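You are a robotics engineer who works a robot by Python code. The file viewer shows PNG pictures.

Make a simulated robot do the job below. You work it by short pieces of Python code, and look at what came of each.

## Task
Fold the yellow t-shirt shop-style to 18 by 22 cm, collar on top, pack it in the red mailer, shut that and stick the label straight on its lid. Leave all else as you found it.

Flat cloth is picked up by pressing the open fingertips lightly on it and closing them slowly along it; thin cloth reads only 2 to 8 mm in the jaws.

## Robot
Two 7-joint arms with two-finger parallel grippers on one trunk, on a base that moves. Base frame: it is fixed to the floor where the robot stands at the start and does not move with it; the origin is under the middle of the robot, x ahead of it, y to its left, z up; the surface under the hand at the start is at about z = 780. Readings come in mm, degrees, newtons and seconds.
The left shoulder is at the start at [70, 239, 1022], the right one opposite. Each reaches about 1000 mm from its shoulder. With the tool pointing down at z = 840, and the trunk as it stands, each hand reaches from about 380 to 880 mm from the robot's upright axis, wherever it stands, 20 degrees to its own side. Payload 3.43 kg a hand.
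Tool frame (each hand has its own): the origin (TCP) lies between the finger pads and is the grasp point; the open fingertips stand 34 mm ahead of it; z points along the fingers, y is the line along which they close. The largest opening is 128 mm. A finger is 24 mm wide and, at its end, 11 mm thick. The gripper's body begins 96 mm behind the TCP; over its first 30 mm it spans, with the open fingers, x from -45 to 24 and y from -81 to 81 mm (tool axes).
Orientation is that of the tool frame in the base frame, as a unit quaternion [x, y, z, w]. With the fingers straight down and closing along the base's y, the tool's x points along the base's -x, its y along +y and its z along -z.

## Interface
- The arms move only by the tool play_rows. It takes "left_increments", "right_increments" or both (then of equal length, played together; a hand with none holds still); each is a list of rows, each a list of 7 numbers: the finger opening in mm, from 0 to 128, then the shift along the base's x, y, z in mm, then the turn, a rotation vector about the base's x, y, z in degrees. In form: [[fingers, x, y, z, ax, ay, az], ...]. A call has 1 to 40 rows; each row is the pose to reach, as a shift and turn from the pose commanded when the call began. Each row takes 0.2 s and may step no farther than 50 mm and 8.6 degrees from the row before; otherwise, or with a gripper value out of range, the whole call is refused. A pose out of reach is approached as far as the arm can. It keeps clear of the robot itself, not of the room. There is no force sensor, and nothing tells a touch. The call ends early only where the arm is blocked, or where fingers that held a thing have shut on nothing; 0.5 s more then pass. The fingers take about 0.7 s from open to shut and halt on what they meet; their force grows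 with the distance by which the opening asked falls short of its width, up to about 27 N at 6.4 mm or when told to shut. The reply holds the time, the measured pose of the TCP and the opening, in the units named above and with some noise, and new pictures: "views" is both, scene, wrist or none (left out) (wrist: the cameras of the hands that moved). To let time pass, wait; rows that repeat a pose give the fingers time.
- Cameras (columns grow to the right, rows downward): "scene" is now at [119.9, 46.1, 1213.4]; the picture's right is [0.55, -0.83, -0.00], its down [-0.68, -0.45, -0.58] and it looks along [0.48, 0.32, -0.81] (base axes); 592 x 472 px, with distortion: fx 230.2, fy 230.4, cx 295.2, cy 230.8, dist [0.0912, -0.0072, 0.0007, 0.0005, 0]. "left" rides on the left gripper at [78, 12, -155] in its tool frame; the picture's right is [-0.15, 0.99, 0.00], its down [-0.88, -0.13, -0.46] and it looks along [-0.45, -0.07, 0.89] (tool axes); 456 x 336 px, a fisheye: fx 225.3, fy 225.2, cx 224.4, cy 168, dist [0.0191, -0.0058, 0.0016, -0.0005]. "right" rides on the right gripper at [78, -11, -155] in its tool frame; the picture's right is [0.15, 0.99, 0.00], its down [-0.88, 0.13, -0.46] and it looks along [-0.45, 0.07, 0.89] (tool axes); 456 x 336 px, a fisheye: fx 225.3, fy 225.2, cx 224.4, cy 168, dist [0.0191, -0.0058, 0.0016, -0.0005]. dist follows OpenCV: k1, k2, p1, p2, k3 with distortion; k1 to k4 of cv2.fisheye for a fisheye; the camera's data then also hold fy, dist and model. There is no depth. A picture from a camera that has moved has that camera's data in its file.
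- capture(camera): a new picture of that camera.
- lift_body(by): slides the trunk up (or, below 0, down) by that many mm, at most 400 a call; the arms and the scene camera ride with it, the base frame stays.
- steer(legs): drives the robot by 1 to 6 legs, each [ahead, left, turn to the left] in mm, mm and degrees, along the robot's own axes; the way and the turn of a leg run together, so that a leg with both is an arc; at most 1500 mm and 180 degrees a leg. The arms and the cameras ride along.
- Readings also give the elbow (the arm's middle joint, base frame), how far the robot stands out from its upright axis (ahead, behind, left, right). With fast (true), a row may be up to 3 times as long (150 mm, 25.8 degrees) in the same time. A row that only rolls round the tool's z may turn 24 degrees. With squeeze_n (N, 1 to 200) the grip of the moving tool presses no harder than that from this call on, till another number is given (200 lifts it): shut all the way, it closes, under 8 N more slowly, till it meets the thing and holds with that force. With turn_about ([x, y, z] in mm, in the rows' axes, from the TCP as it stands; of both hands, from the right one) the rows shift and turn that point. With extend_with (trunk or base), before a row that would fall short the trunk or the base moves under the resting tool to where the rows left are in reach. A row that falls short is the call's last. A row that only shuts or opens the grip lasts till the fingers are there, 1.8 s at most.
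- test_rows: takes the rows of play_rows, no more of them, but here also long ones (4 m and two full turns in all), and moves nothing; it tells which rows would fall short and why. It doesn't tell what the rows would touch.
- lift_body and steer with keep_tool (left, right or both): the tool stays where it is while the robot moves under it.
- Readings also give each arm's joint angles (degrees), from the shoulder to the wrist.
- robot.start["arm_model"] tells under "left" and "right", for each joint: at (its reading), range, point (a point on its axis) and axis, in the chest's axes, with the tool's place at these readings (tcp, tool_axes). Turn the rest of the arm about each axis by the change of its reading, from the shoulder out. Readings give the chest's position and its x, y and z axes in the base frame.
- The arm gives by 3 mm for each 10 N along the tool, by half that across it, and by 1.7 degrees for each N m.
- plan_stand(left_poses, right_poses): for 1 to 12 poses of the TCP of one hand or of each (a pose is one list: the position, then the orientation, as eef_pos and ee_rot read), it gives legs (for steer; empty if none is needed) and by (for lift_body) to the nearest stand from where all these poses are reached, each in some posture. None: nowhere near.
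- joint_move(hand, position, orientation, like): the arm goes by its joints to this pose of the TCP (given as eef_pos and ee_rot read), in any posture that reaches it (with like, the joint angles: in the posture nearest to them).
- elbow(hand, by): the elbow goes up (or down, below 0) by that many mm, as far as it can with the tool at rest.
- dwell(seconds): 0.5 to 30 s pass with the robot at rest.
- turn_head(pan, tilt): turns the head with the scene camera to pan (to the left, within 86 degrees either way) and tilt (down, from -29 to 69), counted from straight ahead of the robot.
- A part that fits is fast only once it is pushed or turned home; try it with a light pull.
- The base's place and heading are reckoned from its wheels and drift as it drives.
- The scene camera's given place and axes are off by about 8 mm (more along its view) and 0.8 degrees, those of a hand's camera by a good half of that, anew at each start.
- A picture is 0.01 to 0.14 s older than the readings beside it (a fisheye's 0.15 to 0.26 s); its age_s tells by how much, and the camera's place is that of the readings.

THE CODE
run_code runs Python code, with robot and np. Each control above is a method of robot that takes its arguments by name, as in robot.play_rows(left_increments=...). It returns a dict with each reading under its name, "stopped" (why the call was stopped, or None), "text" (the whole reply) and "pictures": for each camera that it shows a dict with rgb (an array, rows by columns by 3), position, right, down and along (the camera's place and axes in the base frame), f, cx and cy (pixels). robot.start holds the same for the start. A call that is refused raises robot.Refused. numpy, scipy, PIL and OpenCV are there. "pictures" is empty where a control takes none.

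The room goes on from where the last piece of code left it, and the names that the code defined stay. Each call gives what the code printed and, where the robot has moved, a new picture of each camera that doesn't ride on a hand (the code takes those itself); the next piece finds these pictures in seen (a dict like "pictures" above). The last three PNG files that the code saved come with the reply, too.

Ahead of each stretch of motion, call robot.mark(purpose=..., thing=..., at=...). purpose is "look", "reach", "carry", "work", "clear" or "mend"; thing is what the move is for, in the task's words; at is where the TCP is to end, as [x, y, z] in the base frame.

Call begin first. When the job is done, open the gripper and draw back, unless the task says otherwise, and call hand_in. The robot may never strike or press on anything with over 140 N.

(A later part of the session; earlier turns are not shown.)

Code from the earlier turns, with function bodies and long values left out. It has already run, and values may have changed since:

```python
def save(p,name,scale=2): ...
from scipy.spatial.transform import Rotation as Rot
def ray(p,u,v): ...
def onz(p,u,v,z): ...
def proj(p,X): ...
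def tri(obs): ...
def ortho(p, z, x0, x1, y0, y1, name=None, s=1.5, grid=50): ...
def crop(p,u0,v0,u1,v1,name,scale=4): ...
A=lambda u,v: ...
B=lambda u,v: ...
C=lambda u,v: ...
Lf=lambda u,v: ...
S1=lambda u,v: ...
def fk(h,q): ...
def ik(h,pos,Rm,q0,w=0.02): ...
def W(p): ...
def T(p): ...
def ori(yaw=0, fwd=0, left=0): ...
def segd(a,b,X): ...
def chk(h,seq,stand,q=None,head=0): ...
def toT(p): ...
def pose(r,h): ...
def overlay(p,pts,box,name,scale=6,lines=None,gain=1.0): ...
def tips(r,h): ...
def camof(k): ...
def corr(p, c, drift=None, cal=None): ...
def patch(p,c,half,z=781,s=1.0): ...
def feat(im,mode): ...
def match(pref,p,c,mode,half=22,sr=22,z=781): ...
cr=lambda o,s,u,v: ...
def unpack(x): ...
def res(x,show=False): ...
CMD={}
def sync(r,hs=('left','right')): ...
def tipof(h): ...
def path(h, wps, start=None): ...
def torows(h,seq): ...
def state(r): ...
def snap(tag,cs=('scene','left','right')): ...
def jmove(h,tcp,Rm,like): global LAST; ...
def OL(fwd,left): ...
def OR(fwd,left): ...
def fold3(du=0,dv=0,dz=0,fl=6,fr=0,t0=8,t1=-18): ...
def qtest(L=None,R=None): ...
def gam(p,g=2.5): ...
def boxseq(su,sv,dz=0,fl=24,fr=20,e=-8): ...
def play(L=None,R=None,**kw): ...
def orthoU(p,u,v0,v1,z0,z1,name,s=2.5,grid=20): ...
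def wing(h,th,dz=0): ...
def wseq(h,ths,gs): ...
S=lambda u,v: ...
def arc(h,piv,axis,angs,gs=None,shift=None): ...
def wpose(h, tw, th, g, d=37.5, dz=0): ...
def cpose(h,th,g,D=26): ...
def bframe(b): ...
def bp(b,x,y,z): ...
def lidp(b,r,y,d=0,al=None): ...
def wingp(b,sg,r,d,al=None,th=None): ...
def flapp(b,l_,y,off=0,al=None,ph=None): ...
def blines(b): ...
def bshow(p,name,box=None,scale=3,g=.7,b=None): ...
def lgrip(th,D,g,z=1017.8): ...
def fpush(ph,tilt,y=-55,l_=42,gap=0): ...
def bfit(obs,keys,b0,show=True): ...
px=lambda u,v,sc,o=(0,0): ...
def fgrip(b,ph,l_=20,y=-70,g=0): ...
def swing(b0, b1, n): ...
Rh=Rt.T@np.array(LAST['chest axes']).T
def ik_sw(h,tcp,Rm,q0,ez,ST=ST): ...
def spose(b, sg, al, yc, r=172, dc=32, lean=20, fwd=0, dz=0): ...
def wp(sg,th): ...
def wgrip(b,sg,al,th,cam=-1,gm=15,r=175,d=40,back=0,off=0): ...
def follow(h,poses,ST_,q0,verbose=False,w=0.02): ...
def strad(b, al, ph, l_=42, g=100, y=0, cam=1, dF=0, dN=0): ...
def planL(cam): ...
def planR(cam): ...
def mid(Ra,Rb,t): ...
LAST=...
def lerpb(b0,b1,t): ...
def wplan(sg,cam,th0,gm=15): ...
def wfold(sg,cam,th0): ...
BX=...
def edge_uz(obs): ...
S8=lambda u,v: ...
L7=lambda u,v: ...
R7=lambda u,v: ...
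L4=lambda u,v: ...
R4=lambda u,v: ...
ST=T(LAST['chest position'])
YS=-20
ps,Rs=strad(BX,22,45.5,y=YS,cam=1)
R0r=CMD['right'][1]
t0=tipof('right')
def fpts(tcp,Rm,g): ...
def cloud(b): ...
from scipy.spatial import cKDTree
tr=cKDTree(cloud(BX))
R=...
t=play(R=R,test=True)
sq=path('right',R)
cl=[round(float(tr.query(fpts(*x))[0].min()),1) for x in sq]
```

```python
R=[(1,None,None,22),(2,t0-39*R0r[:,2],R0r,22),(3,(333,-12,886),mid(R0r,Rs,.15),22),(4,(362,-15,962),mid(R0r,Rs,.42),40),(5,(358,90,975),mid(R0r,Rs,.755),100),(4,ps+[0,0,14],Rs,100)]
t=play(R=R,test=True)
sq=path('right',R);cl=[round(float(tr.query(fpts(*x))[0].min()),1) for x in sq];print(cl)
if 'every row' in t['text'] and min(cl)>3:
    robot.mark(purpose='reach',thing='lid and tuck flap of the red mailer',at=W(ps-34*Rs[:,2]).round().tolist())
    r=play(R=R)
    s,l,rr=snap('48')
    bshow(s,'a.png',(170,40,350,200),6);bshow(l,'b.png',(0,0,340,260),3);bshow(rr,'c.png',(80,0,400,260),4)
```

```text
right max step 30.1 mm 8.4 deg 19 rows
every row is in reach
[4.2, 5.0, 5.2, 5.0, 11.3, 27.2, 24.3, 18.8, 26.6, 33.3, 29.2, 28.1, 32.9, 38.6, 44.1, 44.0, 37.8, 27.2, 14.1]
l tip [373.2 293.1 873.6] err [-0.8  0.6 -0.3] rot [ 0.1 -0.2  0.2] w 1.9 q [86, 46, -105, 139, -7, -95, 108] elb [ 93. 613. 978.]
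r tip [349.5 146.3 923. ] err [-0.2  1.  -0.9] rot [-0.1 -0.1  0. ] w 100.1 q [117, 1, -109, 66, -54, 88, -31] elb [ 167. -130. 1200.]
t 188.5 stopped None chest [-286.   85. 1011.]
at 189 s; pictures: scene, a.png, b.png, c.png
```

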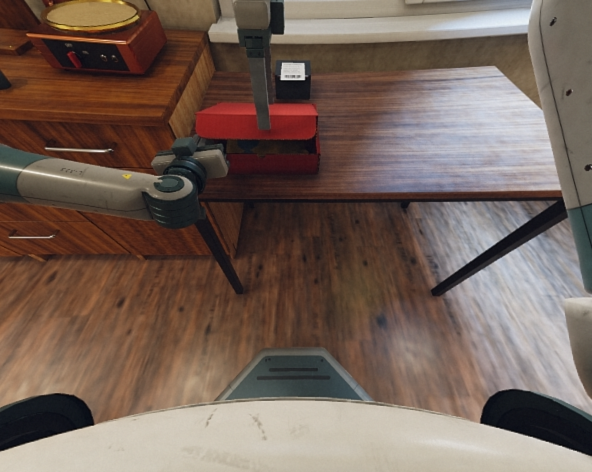

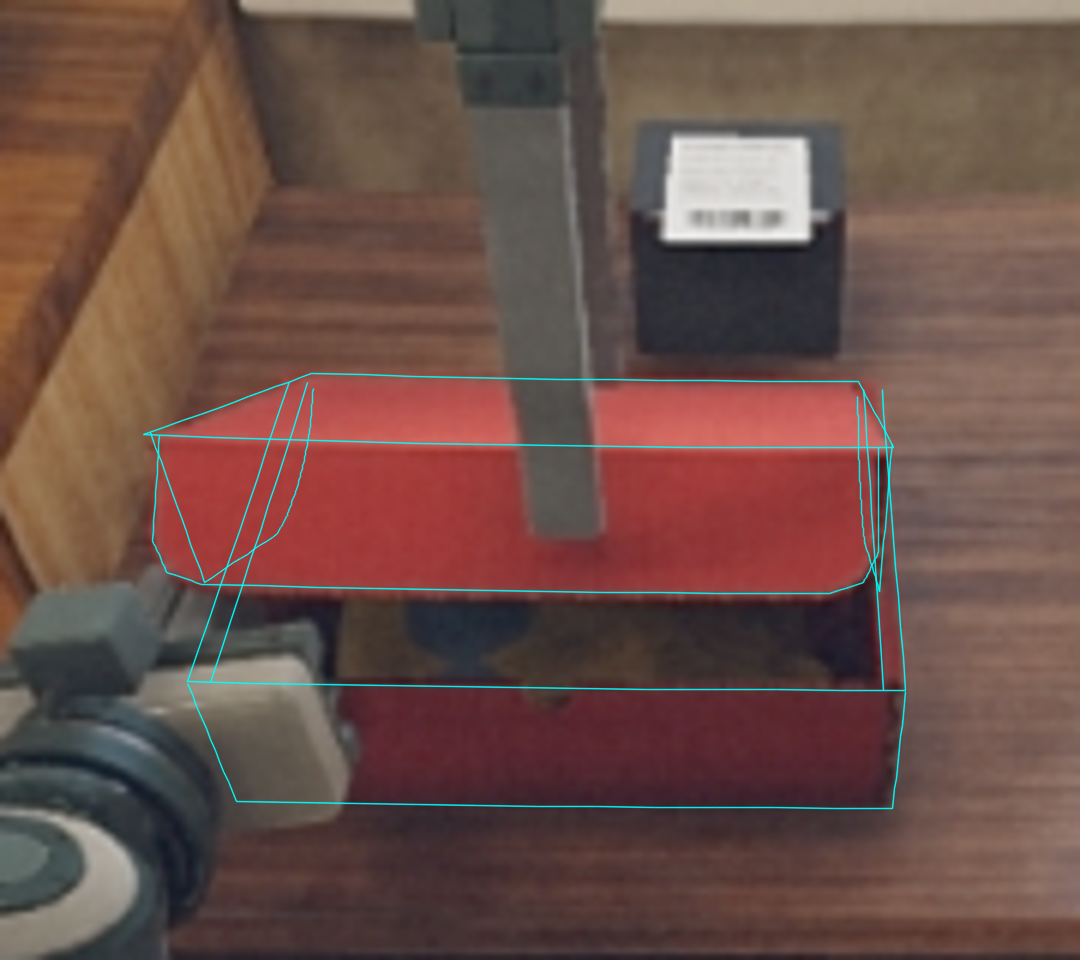

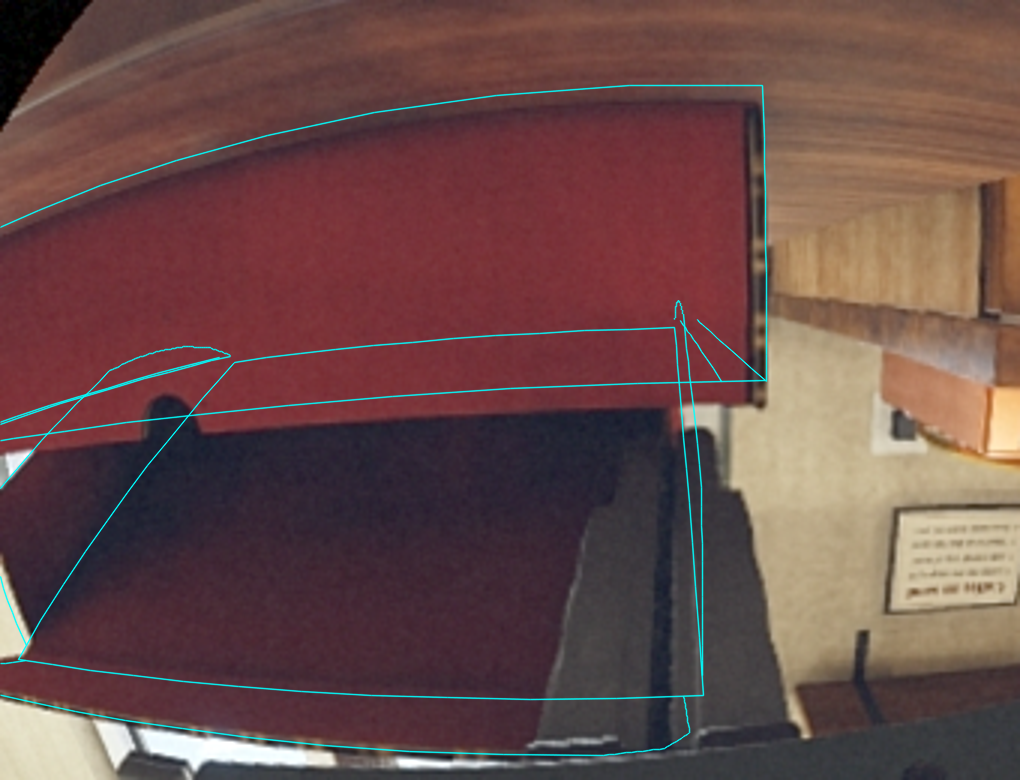

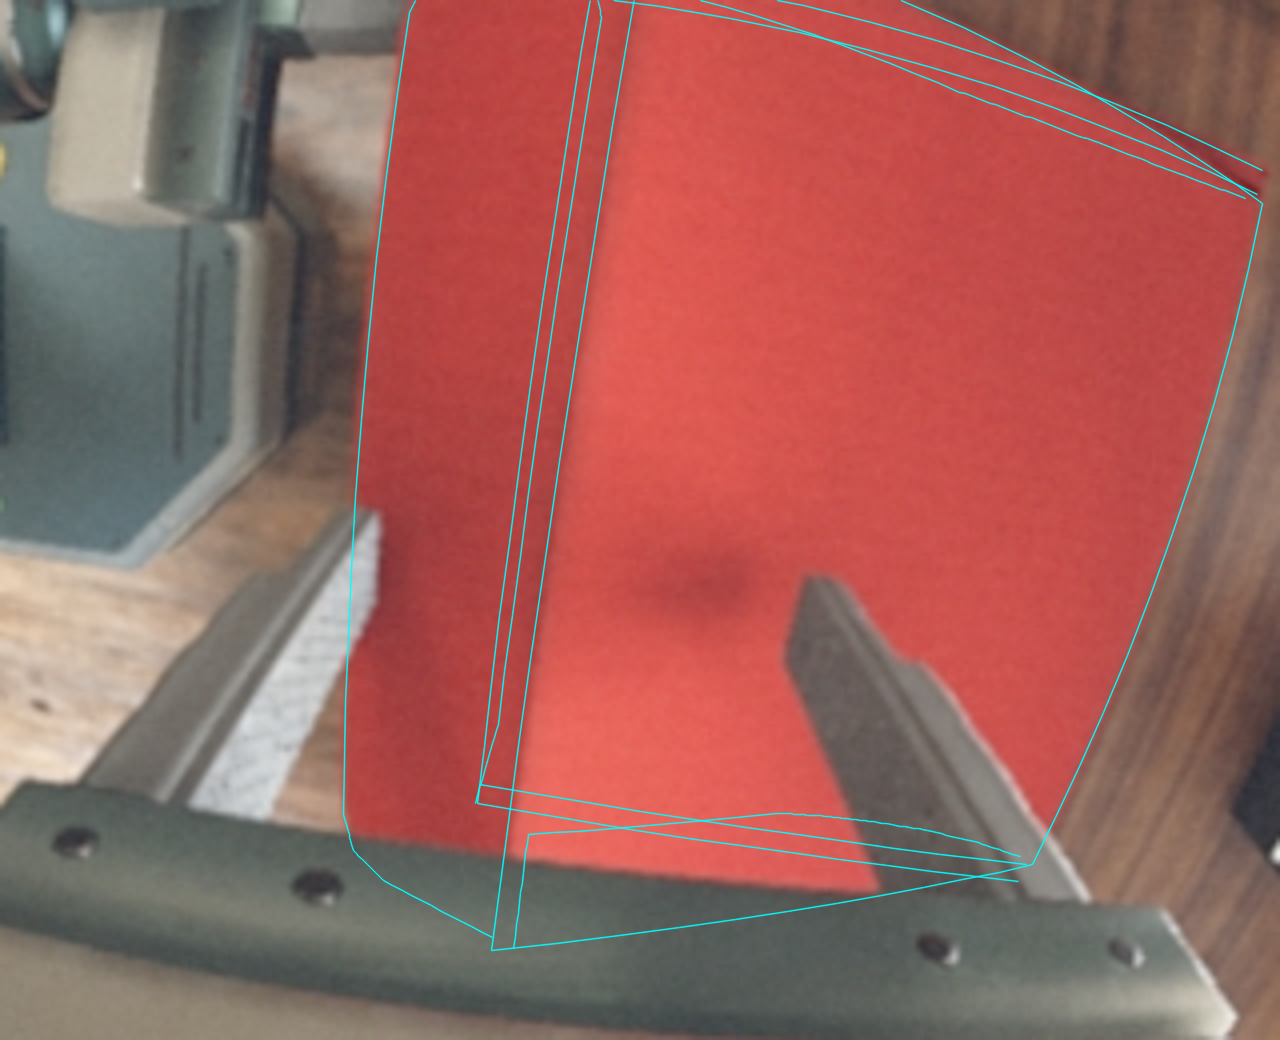

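```python
R0l=CMD['left'][1];t0=tipof('left')
def Rz(a): return Rot.from_euler('z',a,degrees=True).as_matrix()
def Ry(a): return Rot.from_euler('y',-a,degrees=True).as_matrix()
Rl1=Rz(10)@Ry(6)@R0l;Rl2=Rz(22)@Ry(0)@R0l
L=[(2,None,None,0),(1,None,None,26),(3,(333,294,876),Rl1,26),(3,(333,342,884),Rl2,26),(4,(392,348,950),Rz(10)@ori(0,55,0),36),(5,(440,340,990),ori(0,20,0),110)]
ps1,_=strad(BX,22,45.5,y=YS,cam=1,dF=.5,dN=1.5)
R=[(2,ps1,_,100)]
t=play(L=L,R=R,test=True)
sq=path('left',L);cl=[round(float(tr.query(fpts(*x))[0].min()),1) for x in sq];print(cl)
follow('left',[(x[0]+34*x[1][:,2],x[1]) for x in sq],T(LAST['chest position']),LAST['left_joint angles'],True)
```

```text
left max step 32.1 mm 8.1 deg 18 rows
right max step 6.5 mm 0.2 deg 18 rows
left hand would fall short: row 13, 14, 15, 16, 17, 18 (row 13: the arm would meet the robot's body; short by 6.0 mm and 2.0 degrees; another posture of the arm reaches the last pose; with extend_with the robot looks for a place from which the rows are in reach)
[3.7, 3.7, 5.0, 6.5, 10.1, 12.7, 9.9, 7.5, 4.1, 3.1, 5.6, 17.0, 35.5, 45.3, 57.0, 68.6, 78.4, 86.2]
  [374. 292. 874.] e0 [  85.   46. -105.  138.   -7.  -93.  108.] elb [ 92. 614. 978.] wr [107. 283. 912.]
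  [374. 292. 874.] e0 [  85.   46. -105.  138.   -7.  -93.  108.] elb [ 92. 614. 978.] wr [107. 283. 912.]
  [374. 292. 874.] e0 [  85.   46. -105.  138.   -7.  -93.  108.] elb [ 92. 614. 978.] wr [107. 283. 912.]
  [363. 293. 874.] e0 [  84.   44. -105.  139.  -10. -101.  108.] elb [104. 599. 967.] wr [ 96. 267. 903.]
  [344. 293. 875.] e0 [  82.   41. -106.  141.  -13. -110.  108.] elb [115. 583. 955.] wr [ 77. 252. 894.]
  [333. 294. 876.] e0 [  67.   40.  -90.  141.  -23. -112.   94.] elb [ 97. 574. 872.] wr [ 69. 238. 886.]
  [333. 306. 878.] e0 [  55.   37.  -74.  141.  -25. -112.   82.] elb [ 77. 559. 813.] wr [ 74. 232. 897.]
  [333. 329. 880.] e0 [  48.   35.  -62.  141.  -26. -112.   73.] elb [ 58. 546. 775.] wr [ 81. 236. 909.]
  [333. 342. 884.] e0 [  41.   29.  -50.  140.  -30. -112.   61.] elb [ 46. 510. 733.] wr [ 89. 233. 922.]
  [340. 345. 895.] e0 [  39.   24.  -37.  141.  -20. -112.   49.] elb [ 49. 484. 720.] wr [ 95. 253. 963.]
  [357. 346. 914.] e0 [  38.    9.  -17.  139.  -17. -112.   23.] elb [ 63. 381. 696.] wr [ 116.  273. 1012.]
  [376. 348. 934.] e0 [  44.  -13.    3.  134.  -24. -112.   -9.] elb [ 93. 234. 733.] wr [ 145.  292. 1062.]
  [392. 348. 950.] e11 [  51.  -20.   12.  127.  -29. -112.  -23.] elb [115. 186. 783.] wr [ 175.  305. 1094.]
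  [403. 348. 961.] e31 [  55.  -20.   14.  121.  -31. -112.  -24.] elb [131. 187. 807.] wr [ 208.  308. 1114.]
  [414. 347. 970.] e49 [  60.  -20.   17.  113.  -34. -112.  -26.] elb [147. 188. 836.] wr [ 243.  312. 1136.]
  [424. 345. 979.] e65 [  66.  -20.   21.  104.  -37. -112.  -29.] elb [163. 190. 873.] wr [ 285.  319. 1162.]
  [433. 343. 985.] e75 [  76.  -20.   30.   89.  -45. -112.  -33.] elb [182. 195. 939.] wr [ 343.  339. 1199.]
  [440. 340. 990.] e63 [ 100.  -20.   64.   62.  -71. -112.  -38.] elb [ 184.  207. 1094.] wr [ 419.  384. 1261.]
at 189 s; pictures: scene
```

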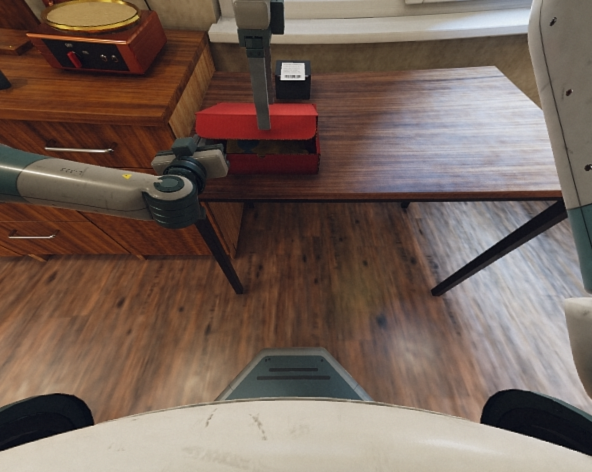

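```python
for y1,p1,y2,p2 in((-12,8,-18,0),(-16,5,-22,-6),(-8,12,-20,2)):
    Rl1=Rz(y1)@Ry(p1)@R0l;Rl2=Rz(y2)@Ry(p2)@R0l
    L=[(2,None,None,0),(1,None,None,28),(3,(334,293,876),Rl1,28),(3,(335,338,884),Rl2,26),(4,(388,345,950),Rz(-18)@ori(0,56,0),36),(5,(440,340,990),ori(0,22,0),110)]
    print(y1,p1,qtest(L=L,R=R)[:200])
    sq=path('left',L);cl=[round(float(tr.query(fpts(*x))[0].min()),1) for x in sq];print(cl)
    print(follow('left',[(x[0]+34*x[1][:,2],x[1]) for x in sq],T(LAST['chest position']),LAST['left_joint angles'],y1==-16))
```

```text
-12 8 every row is in reach
[3.7, 3.7, 4.5, 7.4, 8.7, 14.3, 15.9, 18.8, 26.3, 24.9, 19.1, 21.3, 31.1, 39.9, 52.2, 65.3, 76.7, 85.9]
(np.float64(9.044386603759197), np.float64(3.0000000000000284), array([ 121.17739812,   37.52592873, -104.84281567,   86.3915528 ,
         98.02646456,  -81.07772402,   46.85522832]))
-16 5 every row is in reach
[3.7, 3.7, 4.5, 7.4, 8.5, 13.6, 13.7, 18.3, 26.8, 25.5, 19.0, 21.6, 31.1, 39.9, 52.2, 65.3, 76.7, 85.9]
  [374. 292. 874.] e0 [  85.   46. -105.  138.   -7.  -93.  108.] elb [ 92. 614. 978.] wr [107. 283. 912.]
  [374. 292. 874.] e0 [  85.   46. -105.  138.   -7.  -93.  108.] elb [ 92. 614. 978.] wr [107. 283. 912.]
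  [374. 292. 874.] e0 [  85.   46. -105.  138.   -7.  -93.  108.] elb [ 92. 614. 978.] wr [107. 283. 912.]
  [364. 292. 874.] e0 [  85.   51. -107.  140.  -12.  -86.  108.] elb [ 69. 637. 977.] wr [ 96. 308. 905.]
  [344. 293. 875.] e7 [  82.   56. -107.  141.  -19.  -78.  108.] elb [ 39. 661. 968.] wr [ 84. 334. 893.]
  [334. 293. 876.] e8 [  80.   61. -105.  141.  -24.  -68.  109.] elb [  7. 683. 963.] wr [ 79. 361. 886.]
  [334. 304. 878.] e8 [  83.   64. -104.  141.  -17.  -61.  106.] elb [-15. 698. 977.] wr [ 83. 382. 906.]
  [334. 325. 880.] e2 [  87.   69. -105.  141.   -9.  -53.  102.] elb [-45. 714. 995.] wr [ 84. 408. 928.]
  [335. 338. 884.] e0 [  92.   72. -106.  140.    1.  -47.   97.] elb [ -65.  722. 1010.] wr [ 89. 427. 950.]
  [341. 341. 895.] e0 [ 100.   71. -107.  139.   15.  -47.   88.] elb [ -60.  720. 1030.] wr [101. 427. 983.]
  [356. 343. 914.] e0 [ 107.   69. -108.  136.   31.  -47.   79.] elb [ -49.  714. 1057.] wr [ 123.  425. 1024.]
  [373. 345. 934.] e0 [ 114.   66. -109.  131.   45.  -48.   69.] elb [ -35.  703. 1085.] wr [ 150.  420. 1065.]
  [388. 345. 950.] e0 [ 119.   62. -110.  125.   57.  -50.   61.] elb [ -21.  689. 1110.] wr [ 175.  414. 1101.]
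  [399. 345. 961.] e0 [ 122.   57. -110.  120.   69.  -55.   58.] elb [-1.000e+00  6.690e+02  1.137e+03] wr [ 202.  398. 1137.]
  [410. 344. 970.] e0 [ 123.   53. -109.  113.   79.  -61.   55.] elb [  20.  646. 1159.] wr [ 232.  383. 1170.]
  [421. 344. 979.] e0 [ 124.   47. -109.  105.   87.  -67.   52.] elb [  41.  620. 1178.] wr [ 266.  368. 1198.]
  [431. 342. 985.] e0 [ 124.   42. -108.   96.   94.  -73.   49.] elb [  62.  591. 1192.] wr [ 301.  354. 1222.]
  [440. 340. 990.] e0 [ 123.   37. -108.   86.  100.  -79.   47.] elb [  84.  558. 1201.] wr [ 339.  340. 1240.]
(np.float64(7.581885233624407), np.float64(3.0000000000000284), array([ 123.23463833,   37.03859055, -108.3363996 ,   86.3919311 ,
         99.9313853 ,  -78.96882972,   46.5170277 ]))
-8 12 every row is in reach
[3.7, 3.7, 4.5, 7.4, 9.0, 15.0, 18.2, 19.5, 26.8, 25.7, 19.3, 21.4, 31.1, 39.9, 52.2, 65.3, 76.7, 85.9]
(np.float64(5.799252500795991), np.float64(3.0000000000000284), array([ 125.8837422 ,   36.23904638, -112.90618549,   86.39245577,
        102.50850199,  -76.1839549 ,   45.95159158]))
at 189 s; pictures: scene
```

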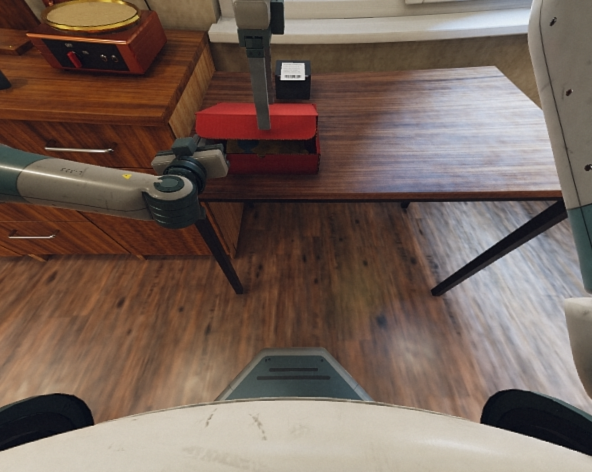

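```python
Rl1=Rz(-11)@Ry(9)@R0l;Rl2=Rz(-19)@Ry(0)@R0l
L=[(2,None,None,0),(1,None,None,28),(3,(334,293,876),Rl1,28),(3,(335,338,884),Rl2,26),(4,(388,345,950),Rz(-18)@ori(0,56,0),36),(5,(440,340,990),ori(0,22,0),110)]
t=play(L=L,R=R,test=True)
if 'every row' in t['text']:
    robot.mark(purpose='reach',thing='back wall of the red mailer, to steady it',at=W(np.array([440,340,990])-34*ori(0,22,0)[:,2]).round().tolist())
    r=play(L=L,R=R)
    s,l,rr=snap('49')
    bshow(s,'a.png',(170,40,350,200),6);bshow(l,'b.png',(0,0,340,260),4);bshow(rr,'c.png',(80,0,400,260),4)
```

```text
left max step 30.6 mm 7.7 deg 18 rows
right max step 6.5 mm 0.2 deg 18 rows
every row is in reach
l tip [439.5 340.6 989.6] err [-0.5  0.6 -0.4] rot [-0.1 -0.   0. ] w 110.0 q [131, 34, -122, 87, 108, -71, 45] elb [  64.  544. 1243.]
r tip [349.3 145.  910.7] err [ 0.2 -0.3 -0.3] rot [ 0.1 -0.   0. ] w 100.1 q [117, 1, -110, 66, -54, 87, -31] elb [ 169. -131. 1197.]
t 193.3 stopped None chest [-286.   85. 1011.]
at 193 s; pictures: scene, a.png, b.png, c.png
```

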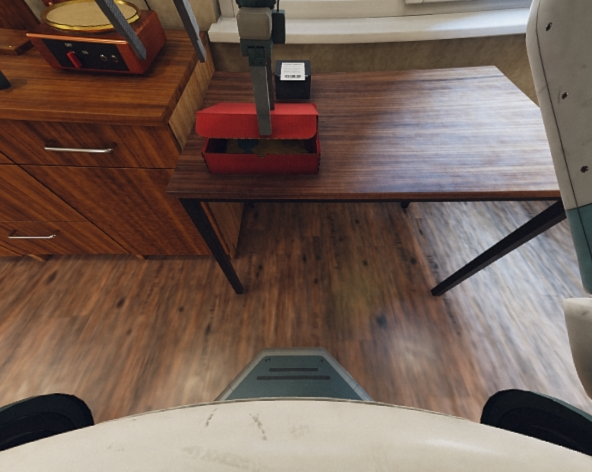

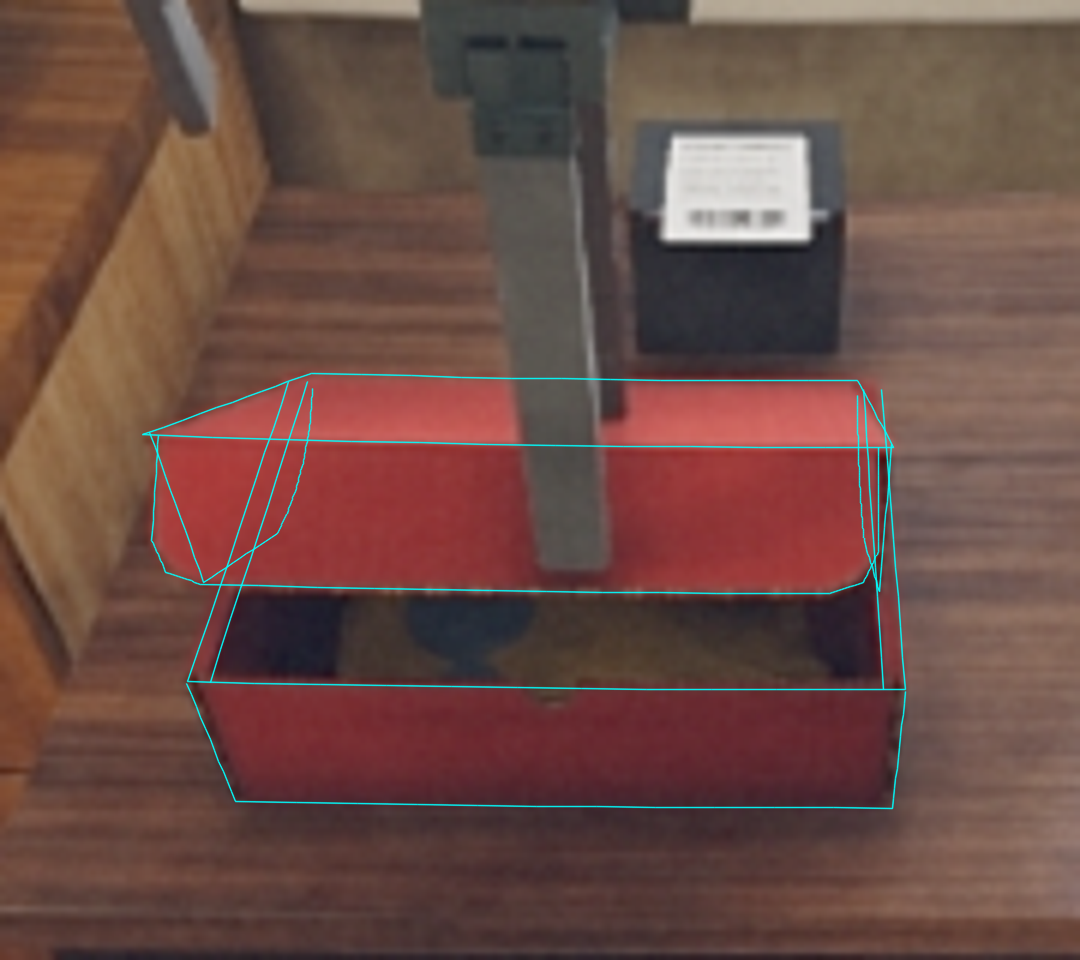

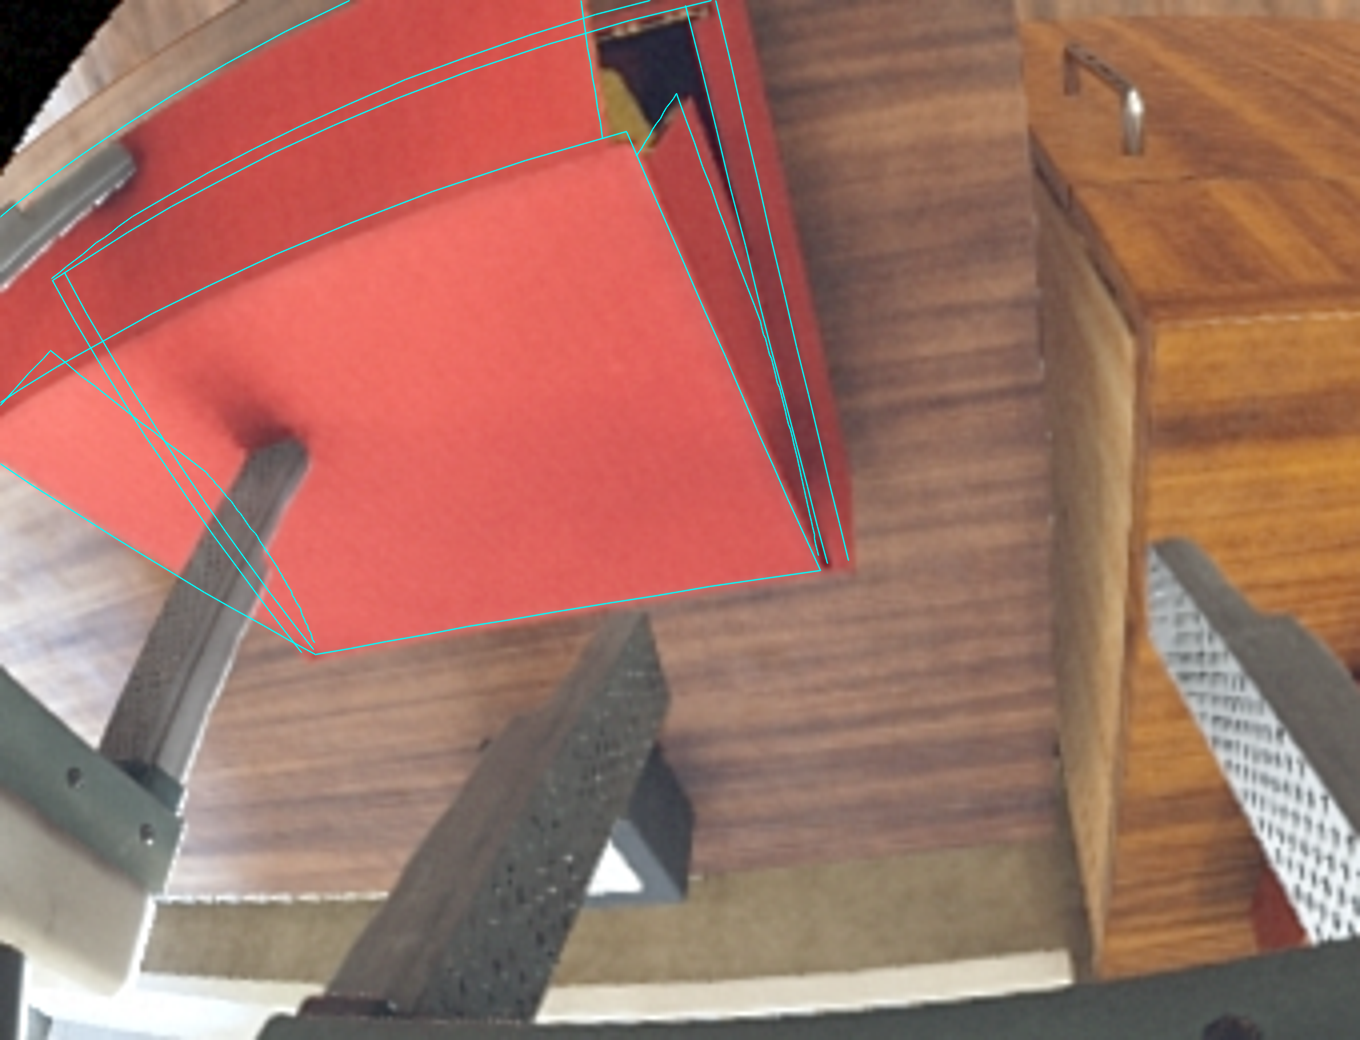

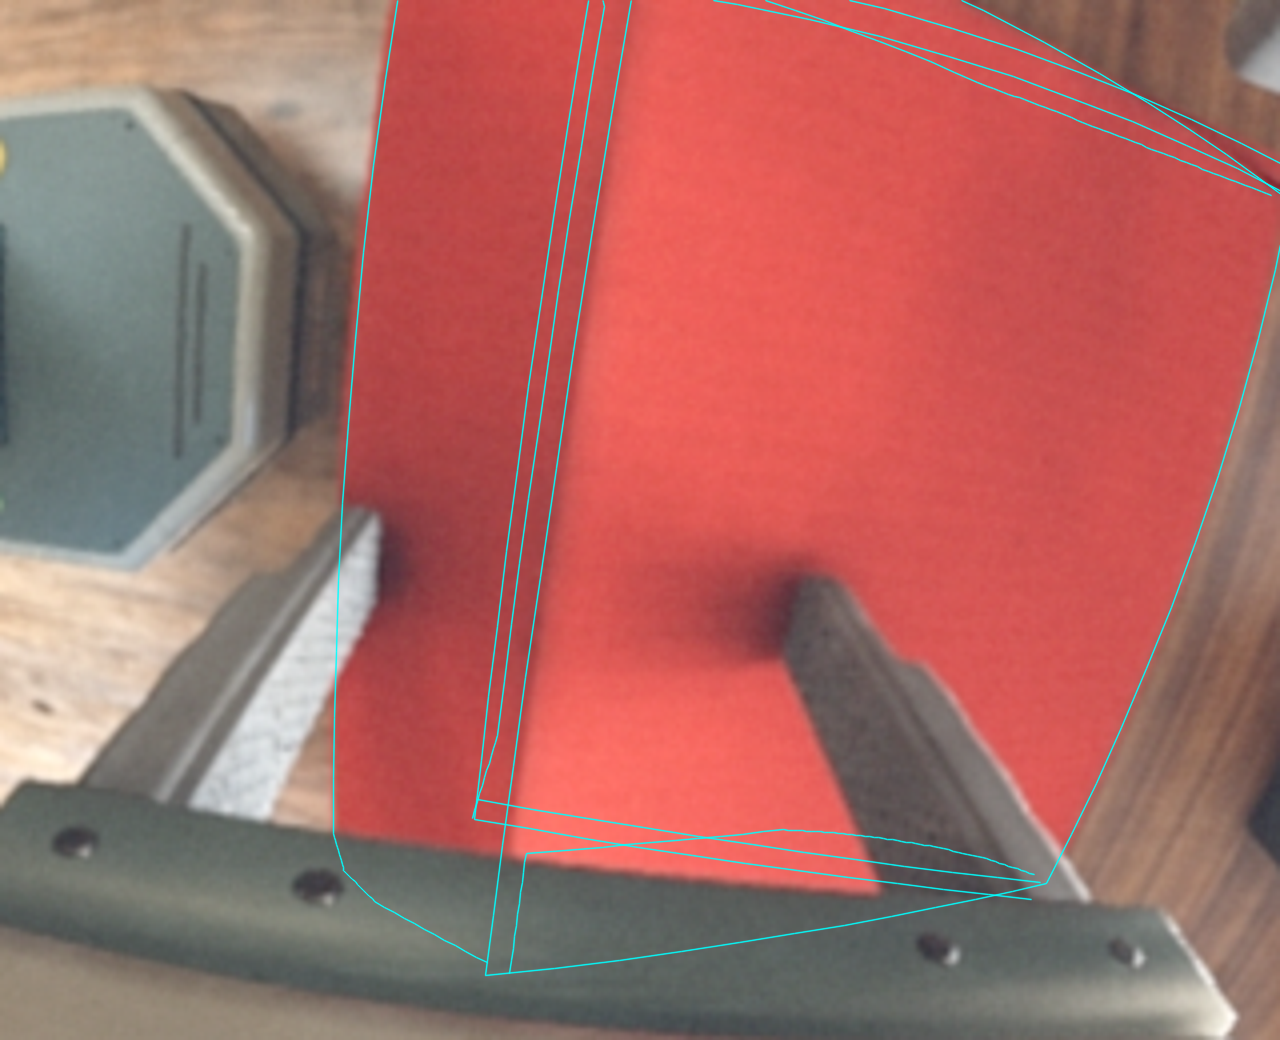

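```python
robot.mark(purpose='reach',thing='back wall of the red mailer, to steady it',at=W((562,200,852)).round().tolist())
r=robot.steer(legs=[[105,0,0]],keep_tool='right');LAST=r;print(r['stopped']);state(r)
sync(r);CMD['left'][2]=110;CMD['right'][2]=100
s,l,rr=snap('50')
bshow(s,'a.png',(160,40,360,220),5);bshow(l,'b.png',(0,0,340,260),4);bshow(rr,'c.png',(80,0,400,260),4)
```

```text
None
l tip [543.4 341.6 990.1] err [1.034e+02 1.600e+00 1.000e-01] rot [-0.2 -0.1  0.1] w 110.0 q [131, 34, -122, 87, 108, -71, 45] elb [ 168.  545. 1243.]
r tip [348.7 145.1 910.9] err [-0.4 -0.2 -0.1] rot [ 0.  -0.2  0. ] w 100.1 q [123, 7, -109, 90, -52, 79, -16] elb [ 252. -170. 1237.]
t 196.2 stopped None chest [-182.   85. 1012.]
at 196 s; pictures: scene, a.png, b.png, c.png
```

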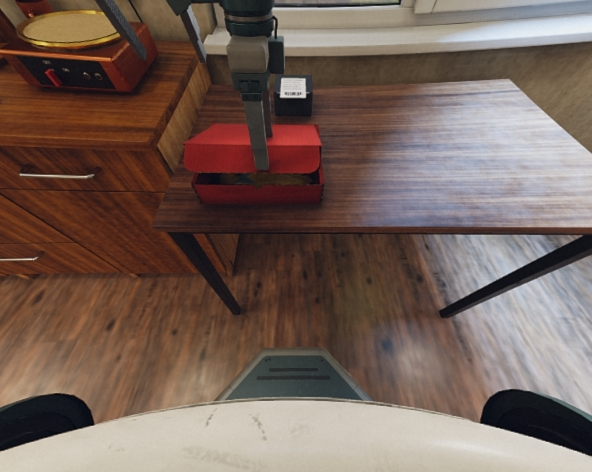

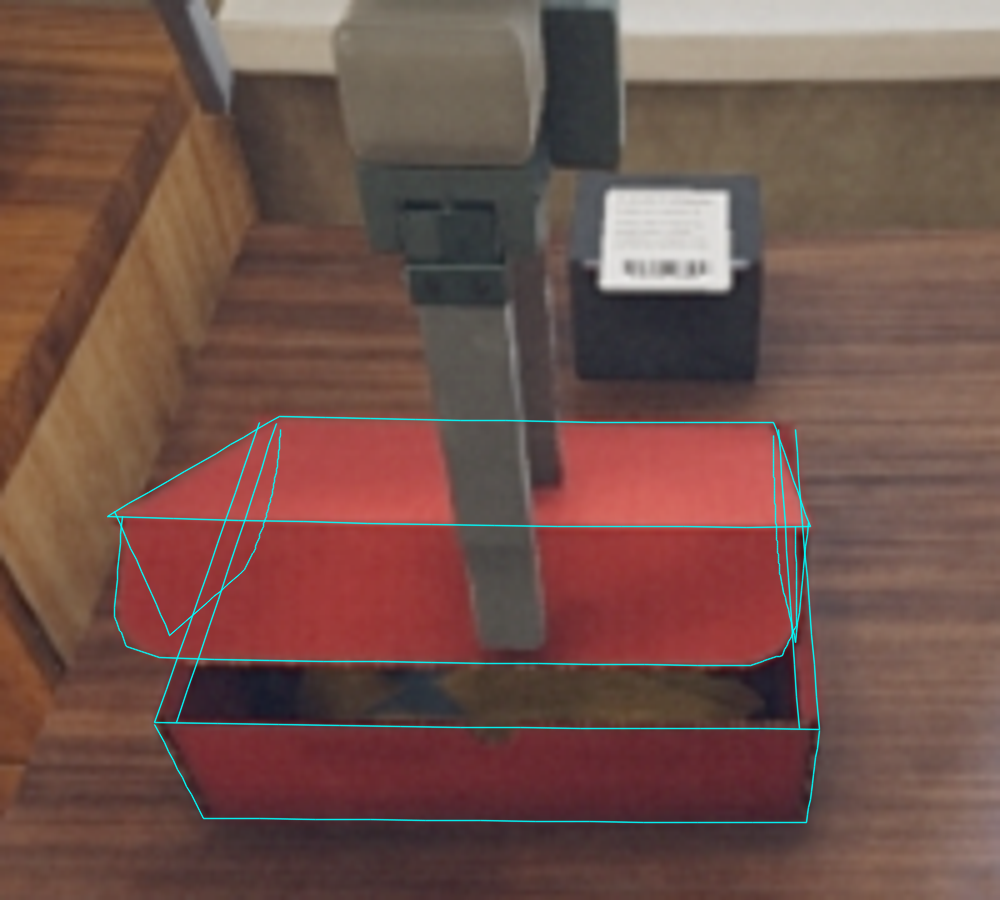

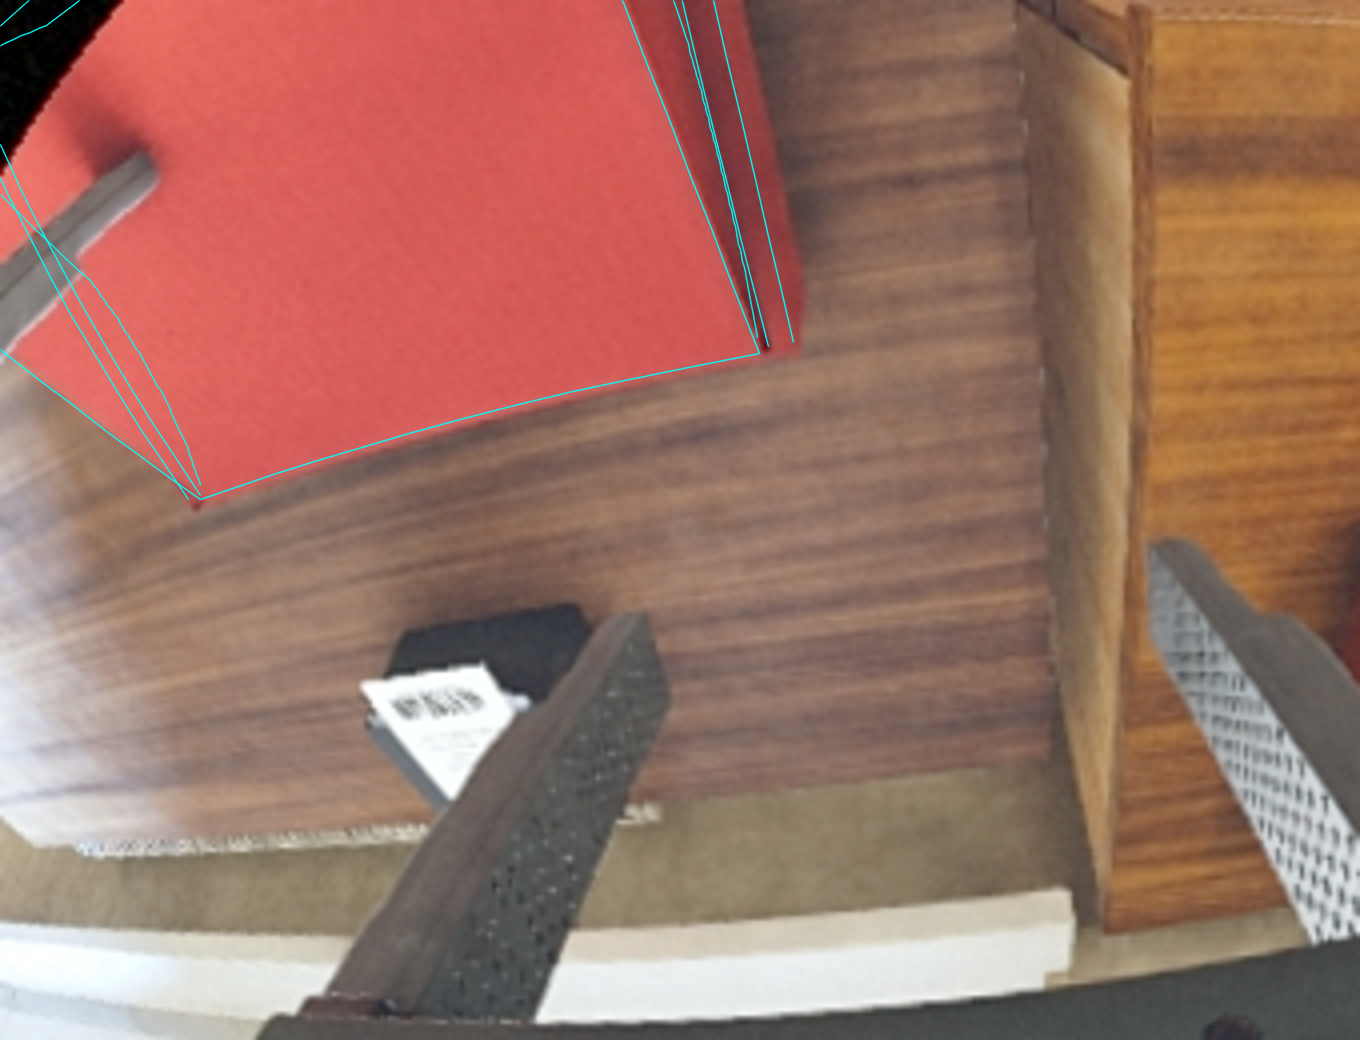

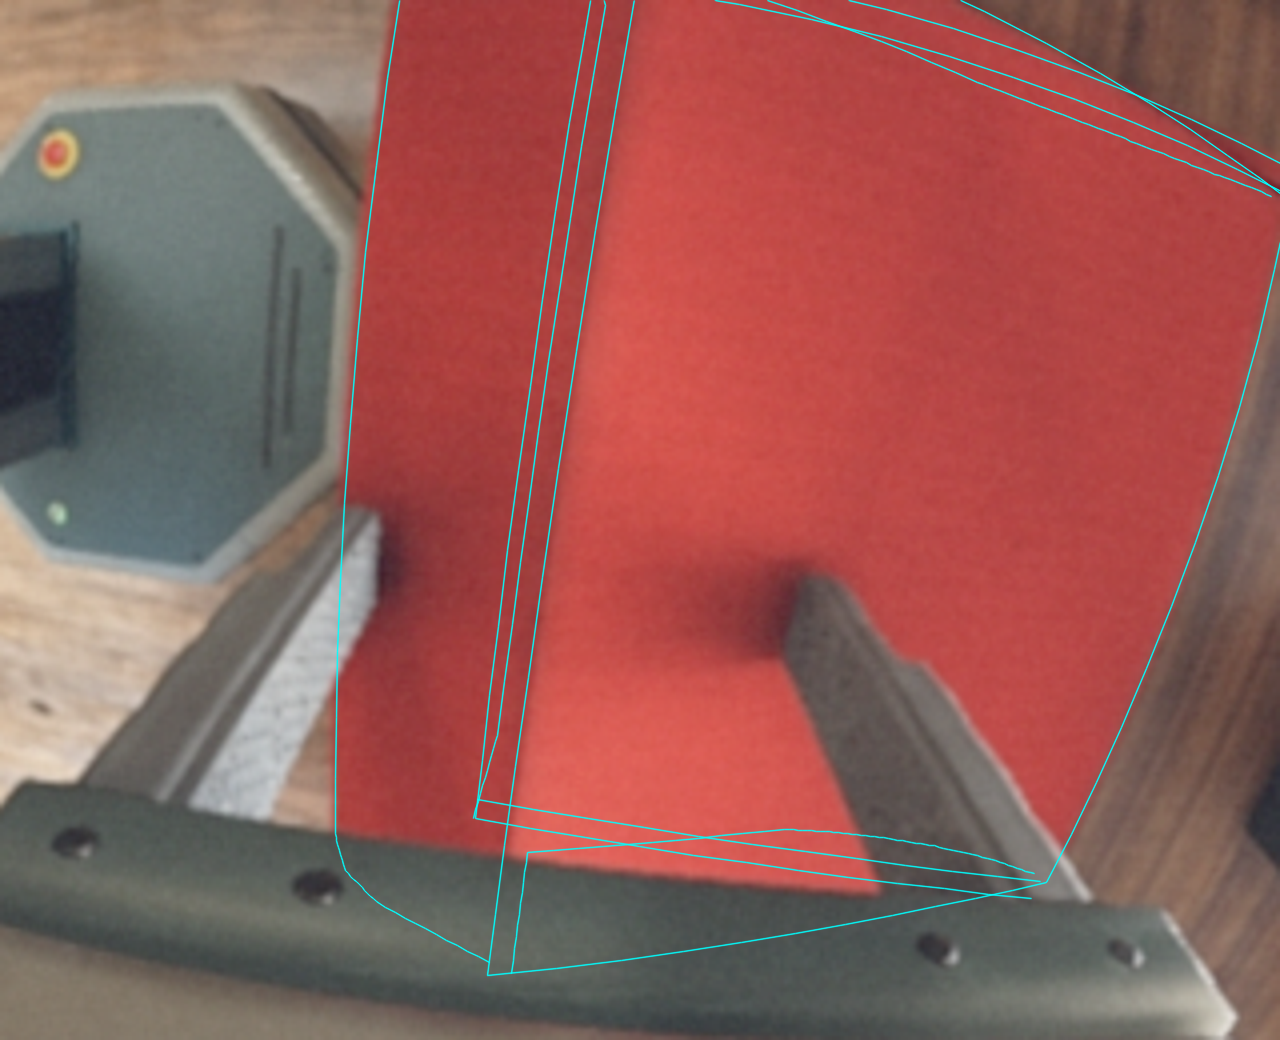

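```python
print('back edge',[onz(l,*px(u,v,4,(0,0)),846).round(1) for u,v in((790,351),(480,421),(200,508))])
L=[(5,(578,225,925),ori(0,4,0),128),(3,(572,197,840),ori(0,0,0),128),(2,(562.5,195,812),ori(0,0,0),128)]
t=play(L=L,test=True)
sq=path('left',L);cl=[round(float(tr.query(fpts(*x))[0].min()),1) for x in sq];print(cl)
follow('left',[(x[0]+34*x[1][:,2],x[1]) for x in sq],T(LAST['chest position']),LAST['left_joint angles'],True)
for al,ph in((22,45.5),(21.5,60),(20.5,75),(19.5,90),(18.5,106),(15,106),(12,106)):
    p_,R_=strad(BX,al,ph,y=YS);print(al,ph,p_.round(1),'fwd %.1f'%np.degrees(np.arcsin(R_[0,2])),'N',(p_-50*R_[:,1]).round(1),'F',(p_+50*R_[:,1]).round(1),'flap tip',flapp(BX,56,0,al=al,ph=ph).round(1),'body far end',(p_+81*R_[:,1]-160*R_[:,2]).round(0))
```

```text
back edge [array([548.1, 309.1, 846. ]), array([549.6, 187.4, 846. ]), array([551.1,  29.6, 846. ])]
left max step 34.3 mm 3.6 deg 10 rows
every row is in reach
[124.1, 118.5, 108.8, 95.8, 80.4, 56.0, 25.9, 13.5, 8.5, 11.4]
  [555. 311. 984.] e0 [ 128.   29. -121.   80.  111.  -73.   43.] elb [ 196.  510. 1238.] wr [ 469.  311. 1240.]
  [565. 284. 974.] e0 [ 125.   25. -120.   74.  114.  -76.   41.] elb [ 218.  478. 1231.] wr [ 495.  284. 1235.]
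  [572. 260. 960.] e0 [ 122.   20. -119.   68.  117.  -79.   39.] elb [ 238.  448. 1219.] wr [ 519.  260. 1224.]
  [576. 240. 943.] e0 [ 119.   16. -118.   61.  119.  -82.   37.] elb [ 254.  420. 1204.] wr [ 541.  240. 1211.]
  [578. 225. 925.] e0 [ 117.   13. -118.   56.  121.  -85.   35.] elb [ 268.  397. 1187.] wr [ 559.  225. 1194.]
  [577. 212. 899.] e0 [ 114.   12. -118.   56.  121.  -84.   36.] elb [ 275.  388. 1174.] wr [ 564.  212. 1169.]
  [575. 202. 866.] e0 [ 112.   11. -119.   56.  121.  -82.   37.] elb [ 283.  382. 1157.] wr [ 569.  202. 1136.]
  [572. 197. 840.] e0 [ 110.   11. -119.   56.  121.  -82.   37.] elb [ 288.  378. 1143.] wr [ 572.  197. 1110.]
  [568. 196. 823.] e0 [ 109.   11. -120.   58.  120.  -80.   39.] elb [ 289.  382. 1137.] wr [ 568.  196. 1093.]
  [562. 195. 812.] e0 [ 109.   12. -120.   60.  120.  -78.   40.] elb [ 289.  387. 1135.] wr [ 562.  195. 1082.]
22 45.5 [349.7 145.3 909.9] fwd -4.3 N [299.9 145.3 913.7] F [399.6 145.3 906.1] flap tip [287.5 165.3 907. ] body far end [ 443.  145. 1063.]
21.5 60 [354.5 145.3 902.5] fwd 0.2 N [304.5 145.3 902.3] F [404.5 145.3 902.7] flap tip [294.3 165.3 892.6] body far end [ 435.  145. 1063.]
20.5 75 [361.2 145.3 893.8] fwd 4.0 N [311.3 145.3 890.3] F [411.1 145.3 897.3] flap tip [304.2 165.3 878.2] body far end [ 431.  145. 1059.]
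19.5 90 [369.9 145.3 886.3] fwd 6.1 N [320.2 145.3 880.9] F [419.6 145.3 891.6] flap tip [316.7 165.3 867.3] body far end [ 433.  145. 1054.]
18.5 106 [380.7 145.3 880. ] fwd 6.3 N [331.  145.3 874.5] F [430.4 145.3 885.5] flap tip [331.7 165.3 860.4] body far end [ 444.  145. 1048.]
15 106 [378.9 145.3 869.7] fwd 9.8 N [329.6 145.3 861.2] F [428.2 145.3 878.3] flap tip [331.1 165.3 847.2] body far end [ 431.  145. 1041.]
12 106 [377.9 145.3 860.9] fwd 12.8 N [329.1 145.3 849.8] F [426.6 145.3 872. ] flap tip [331.3 165.3 835.9] body far end [ 421.  145. 1035.]
at 196 s; pictures: scene
```

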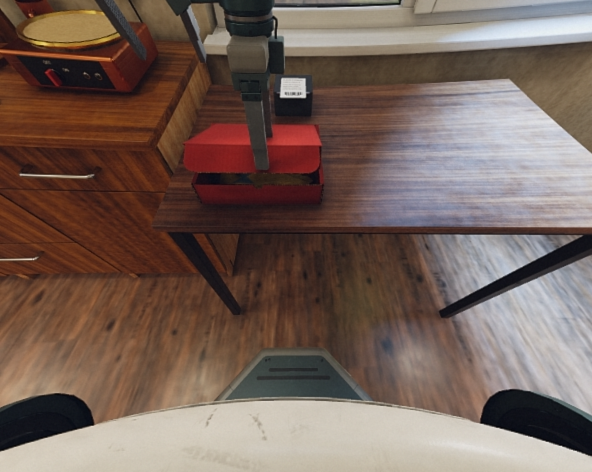

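```python
L=[(5,(578,225,925),ori(0,4,0),128),(3,(572,197,840),ori(0,0,0),128),(2,(562,195,812),ori(0,0,0),128)]
robot.mark(purpose='reach',thing='back wall of the red mailer, to steady it',at=W((562,195,846)).round().tolist())
r=play(L=L)
if not r['stopped']:
    R=[(1,*strad(BX,al,ph,y=YS),100) for al,ph in((22,50),(21.7,58),(21.3,66),(21,74),(20.6,82))]
    robot.mark(purpose='work',thing='tuck flap of the red mailer',at=W(R[-1][1]-34*R[-1][2][:,2]).round().tolist())
    r=play(R=R)
    BX.update(al=20.6,fl=82)
s,l,rr=snap('51')
bshow(s,'a.png',(160,40,360,220),5);bshow(l,'b.png',(0,0,456,260),3);bshow(rr,'c.png',(80,0,400,260),4)
```

```text
l tip [561.9 195.4 811.5] err [-0.1  0.4 -0.5] rot [-0.2 -0.2  0.2] w 128.0 q [109, 12, -119, 62, 118, -78, 41] elb [ 286.  394. 1138.]
r tip [348.7 144.5 910.5] err [-0.  -0.6 -0.4] rot [-0.1  0.2  0. ] w 100.1 q [123, 7, -109, 90, -52, 79, -16] elb [ 252. -170. 1237.]
t 199.4 stopped None chest [-181.   85. 1012.]
l tip [562.3 195.5 811.8] err [ 0.3  0.5 -0.2] rot [-0.3 -0.3  0.2] w 128.0 q [109, 12, -119, 62, 118, -78, 41] elb [ 286.  394. 1137.]
r tip [363.7 144.7 892.9] err [-1.9 -0.6  0.9] rot [0.2 0.7 0. ] w 100.8 q [125, 7, -111, 96, -60, 72, -11] elb [ 246. -171. 1247.]
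t 200.9 stopped None chest [-182.   85. 1012.]
at 201 s; pictures: scene, a.png, b.png, c.png
```

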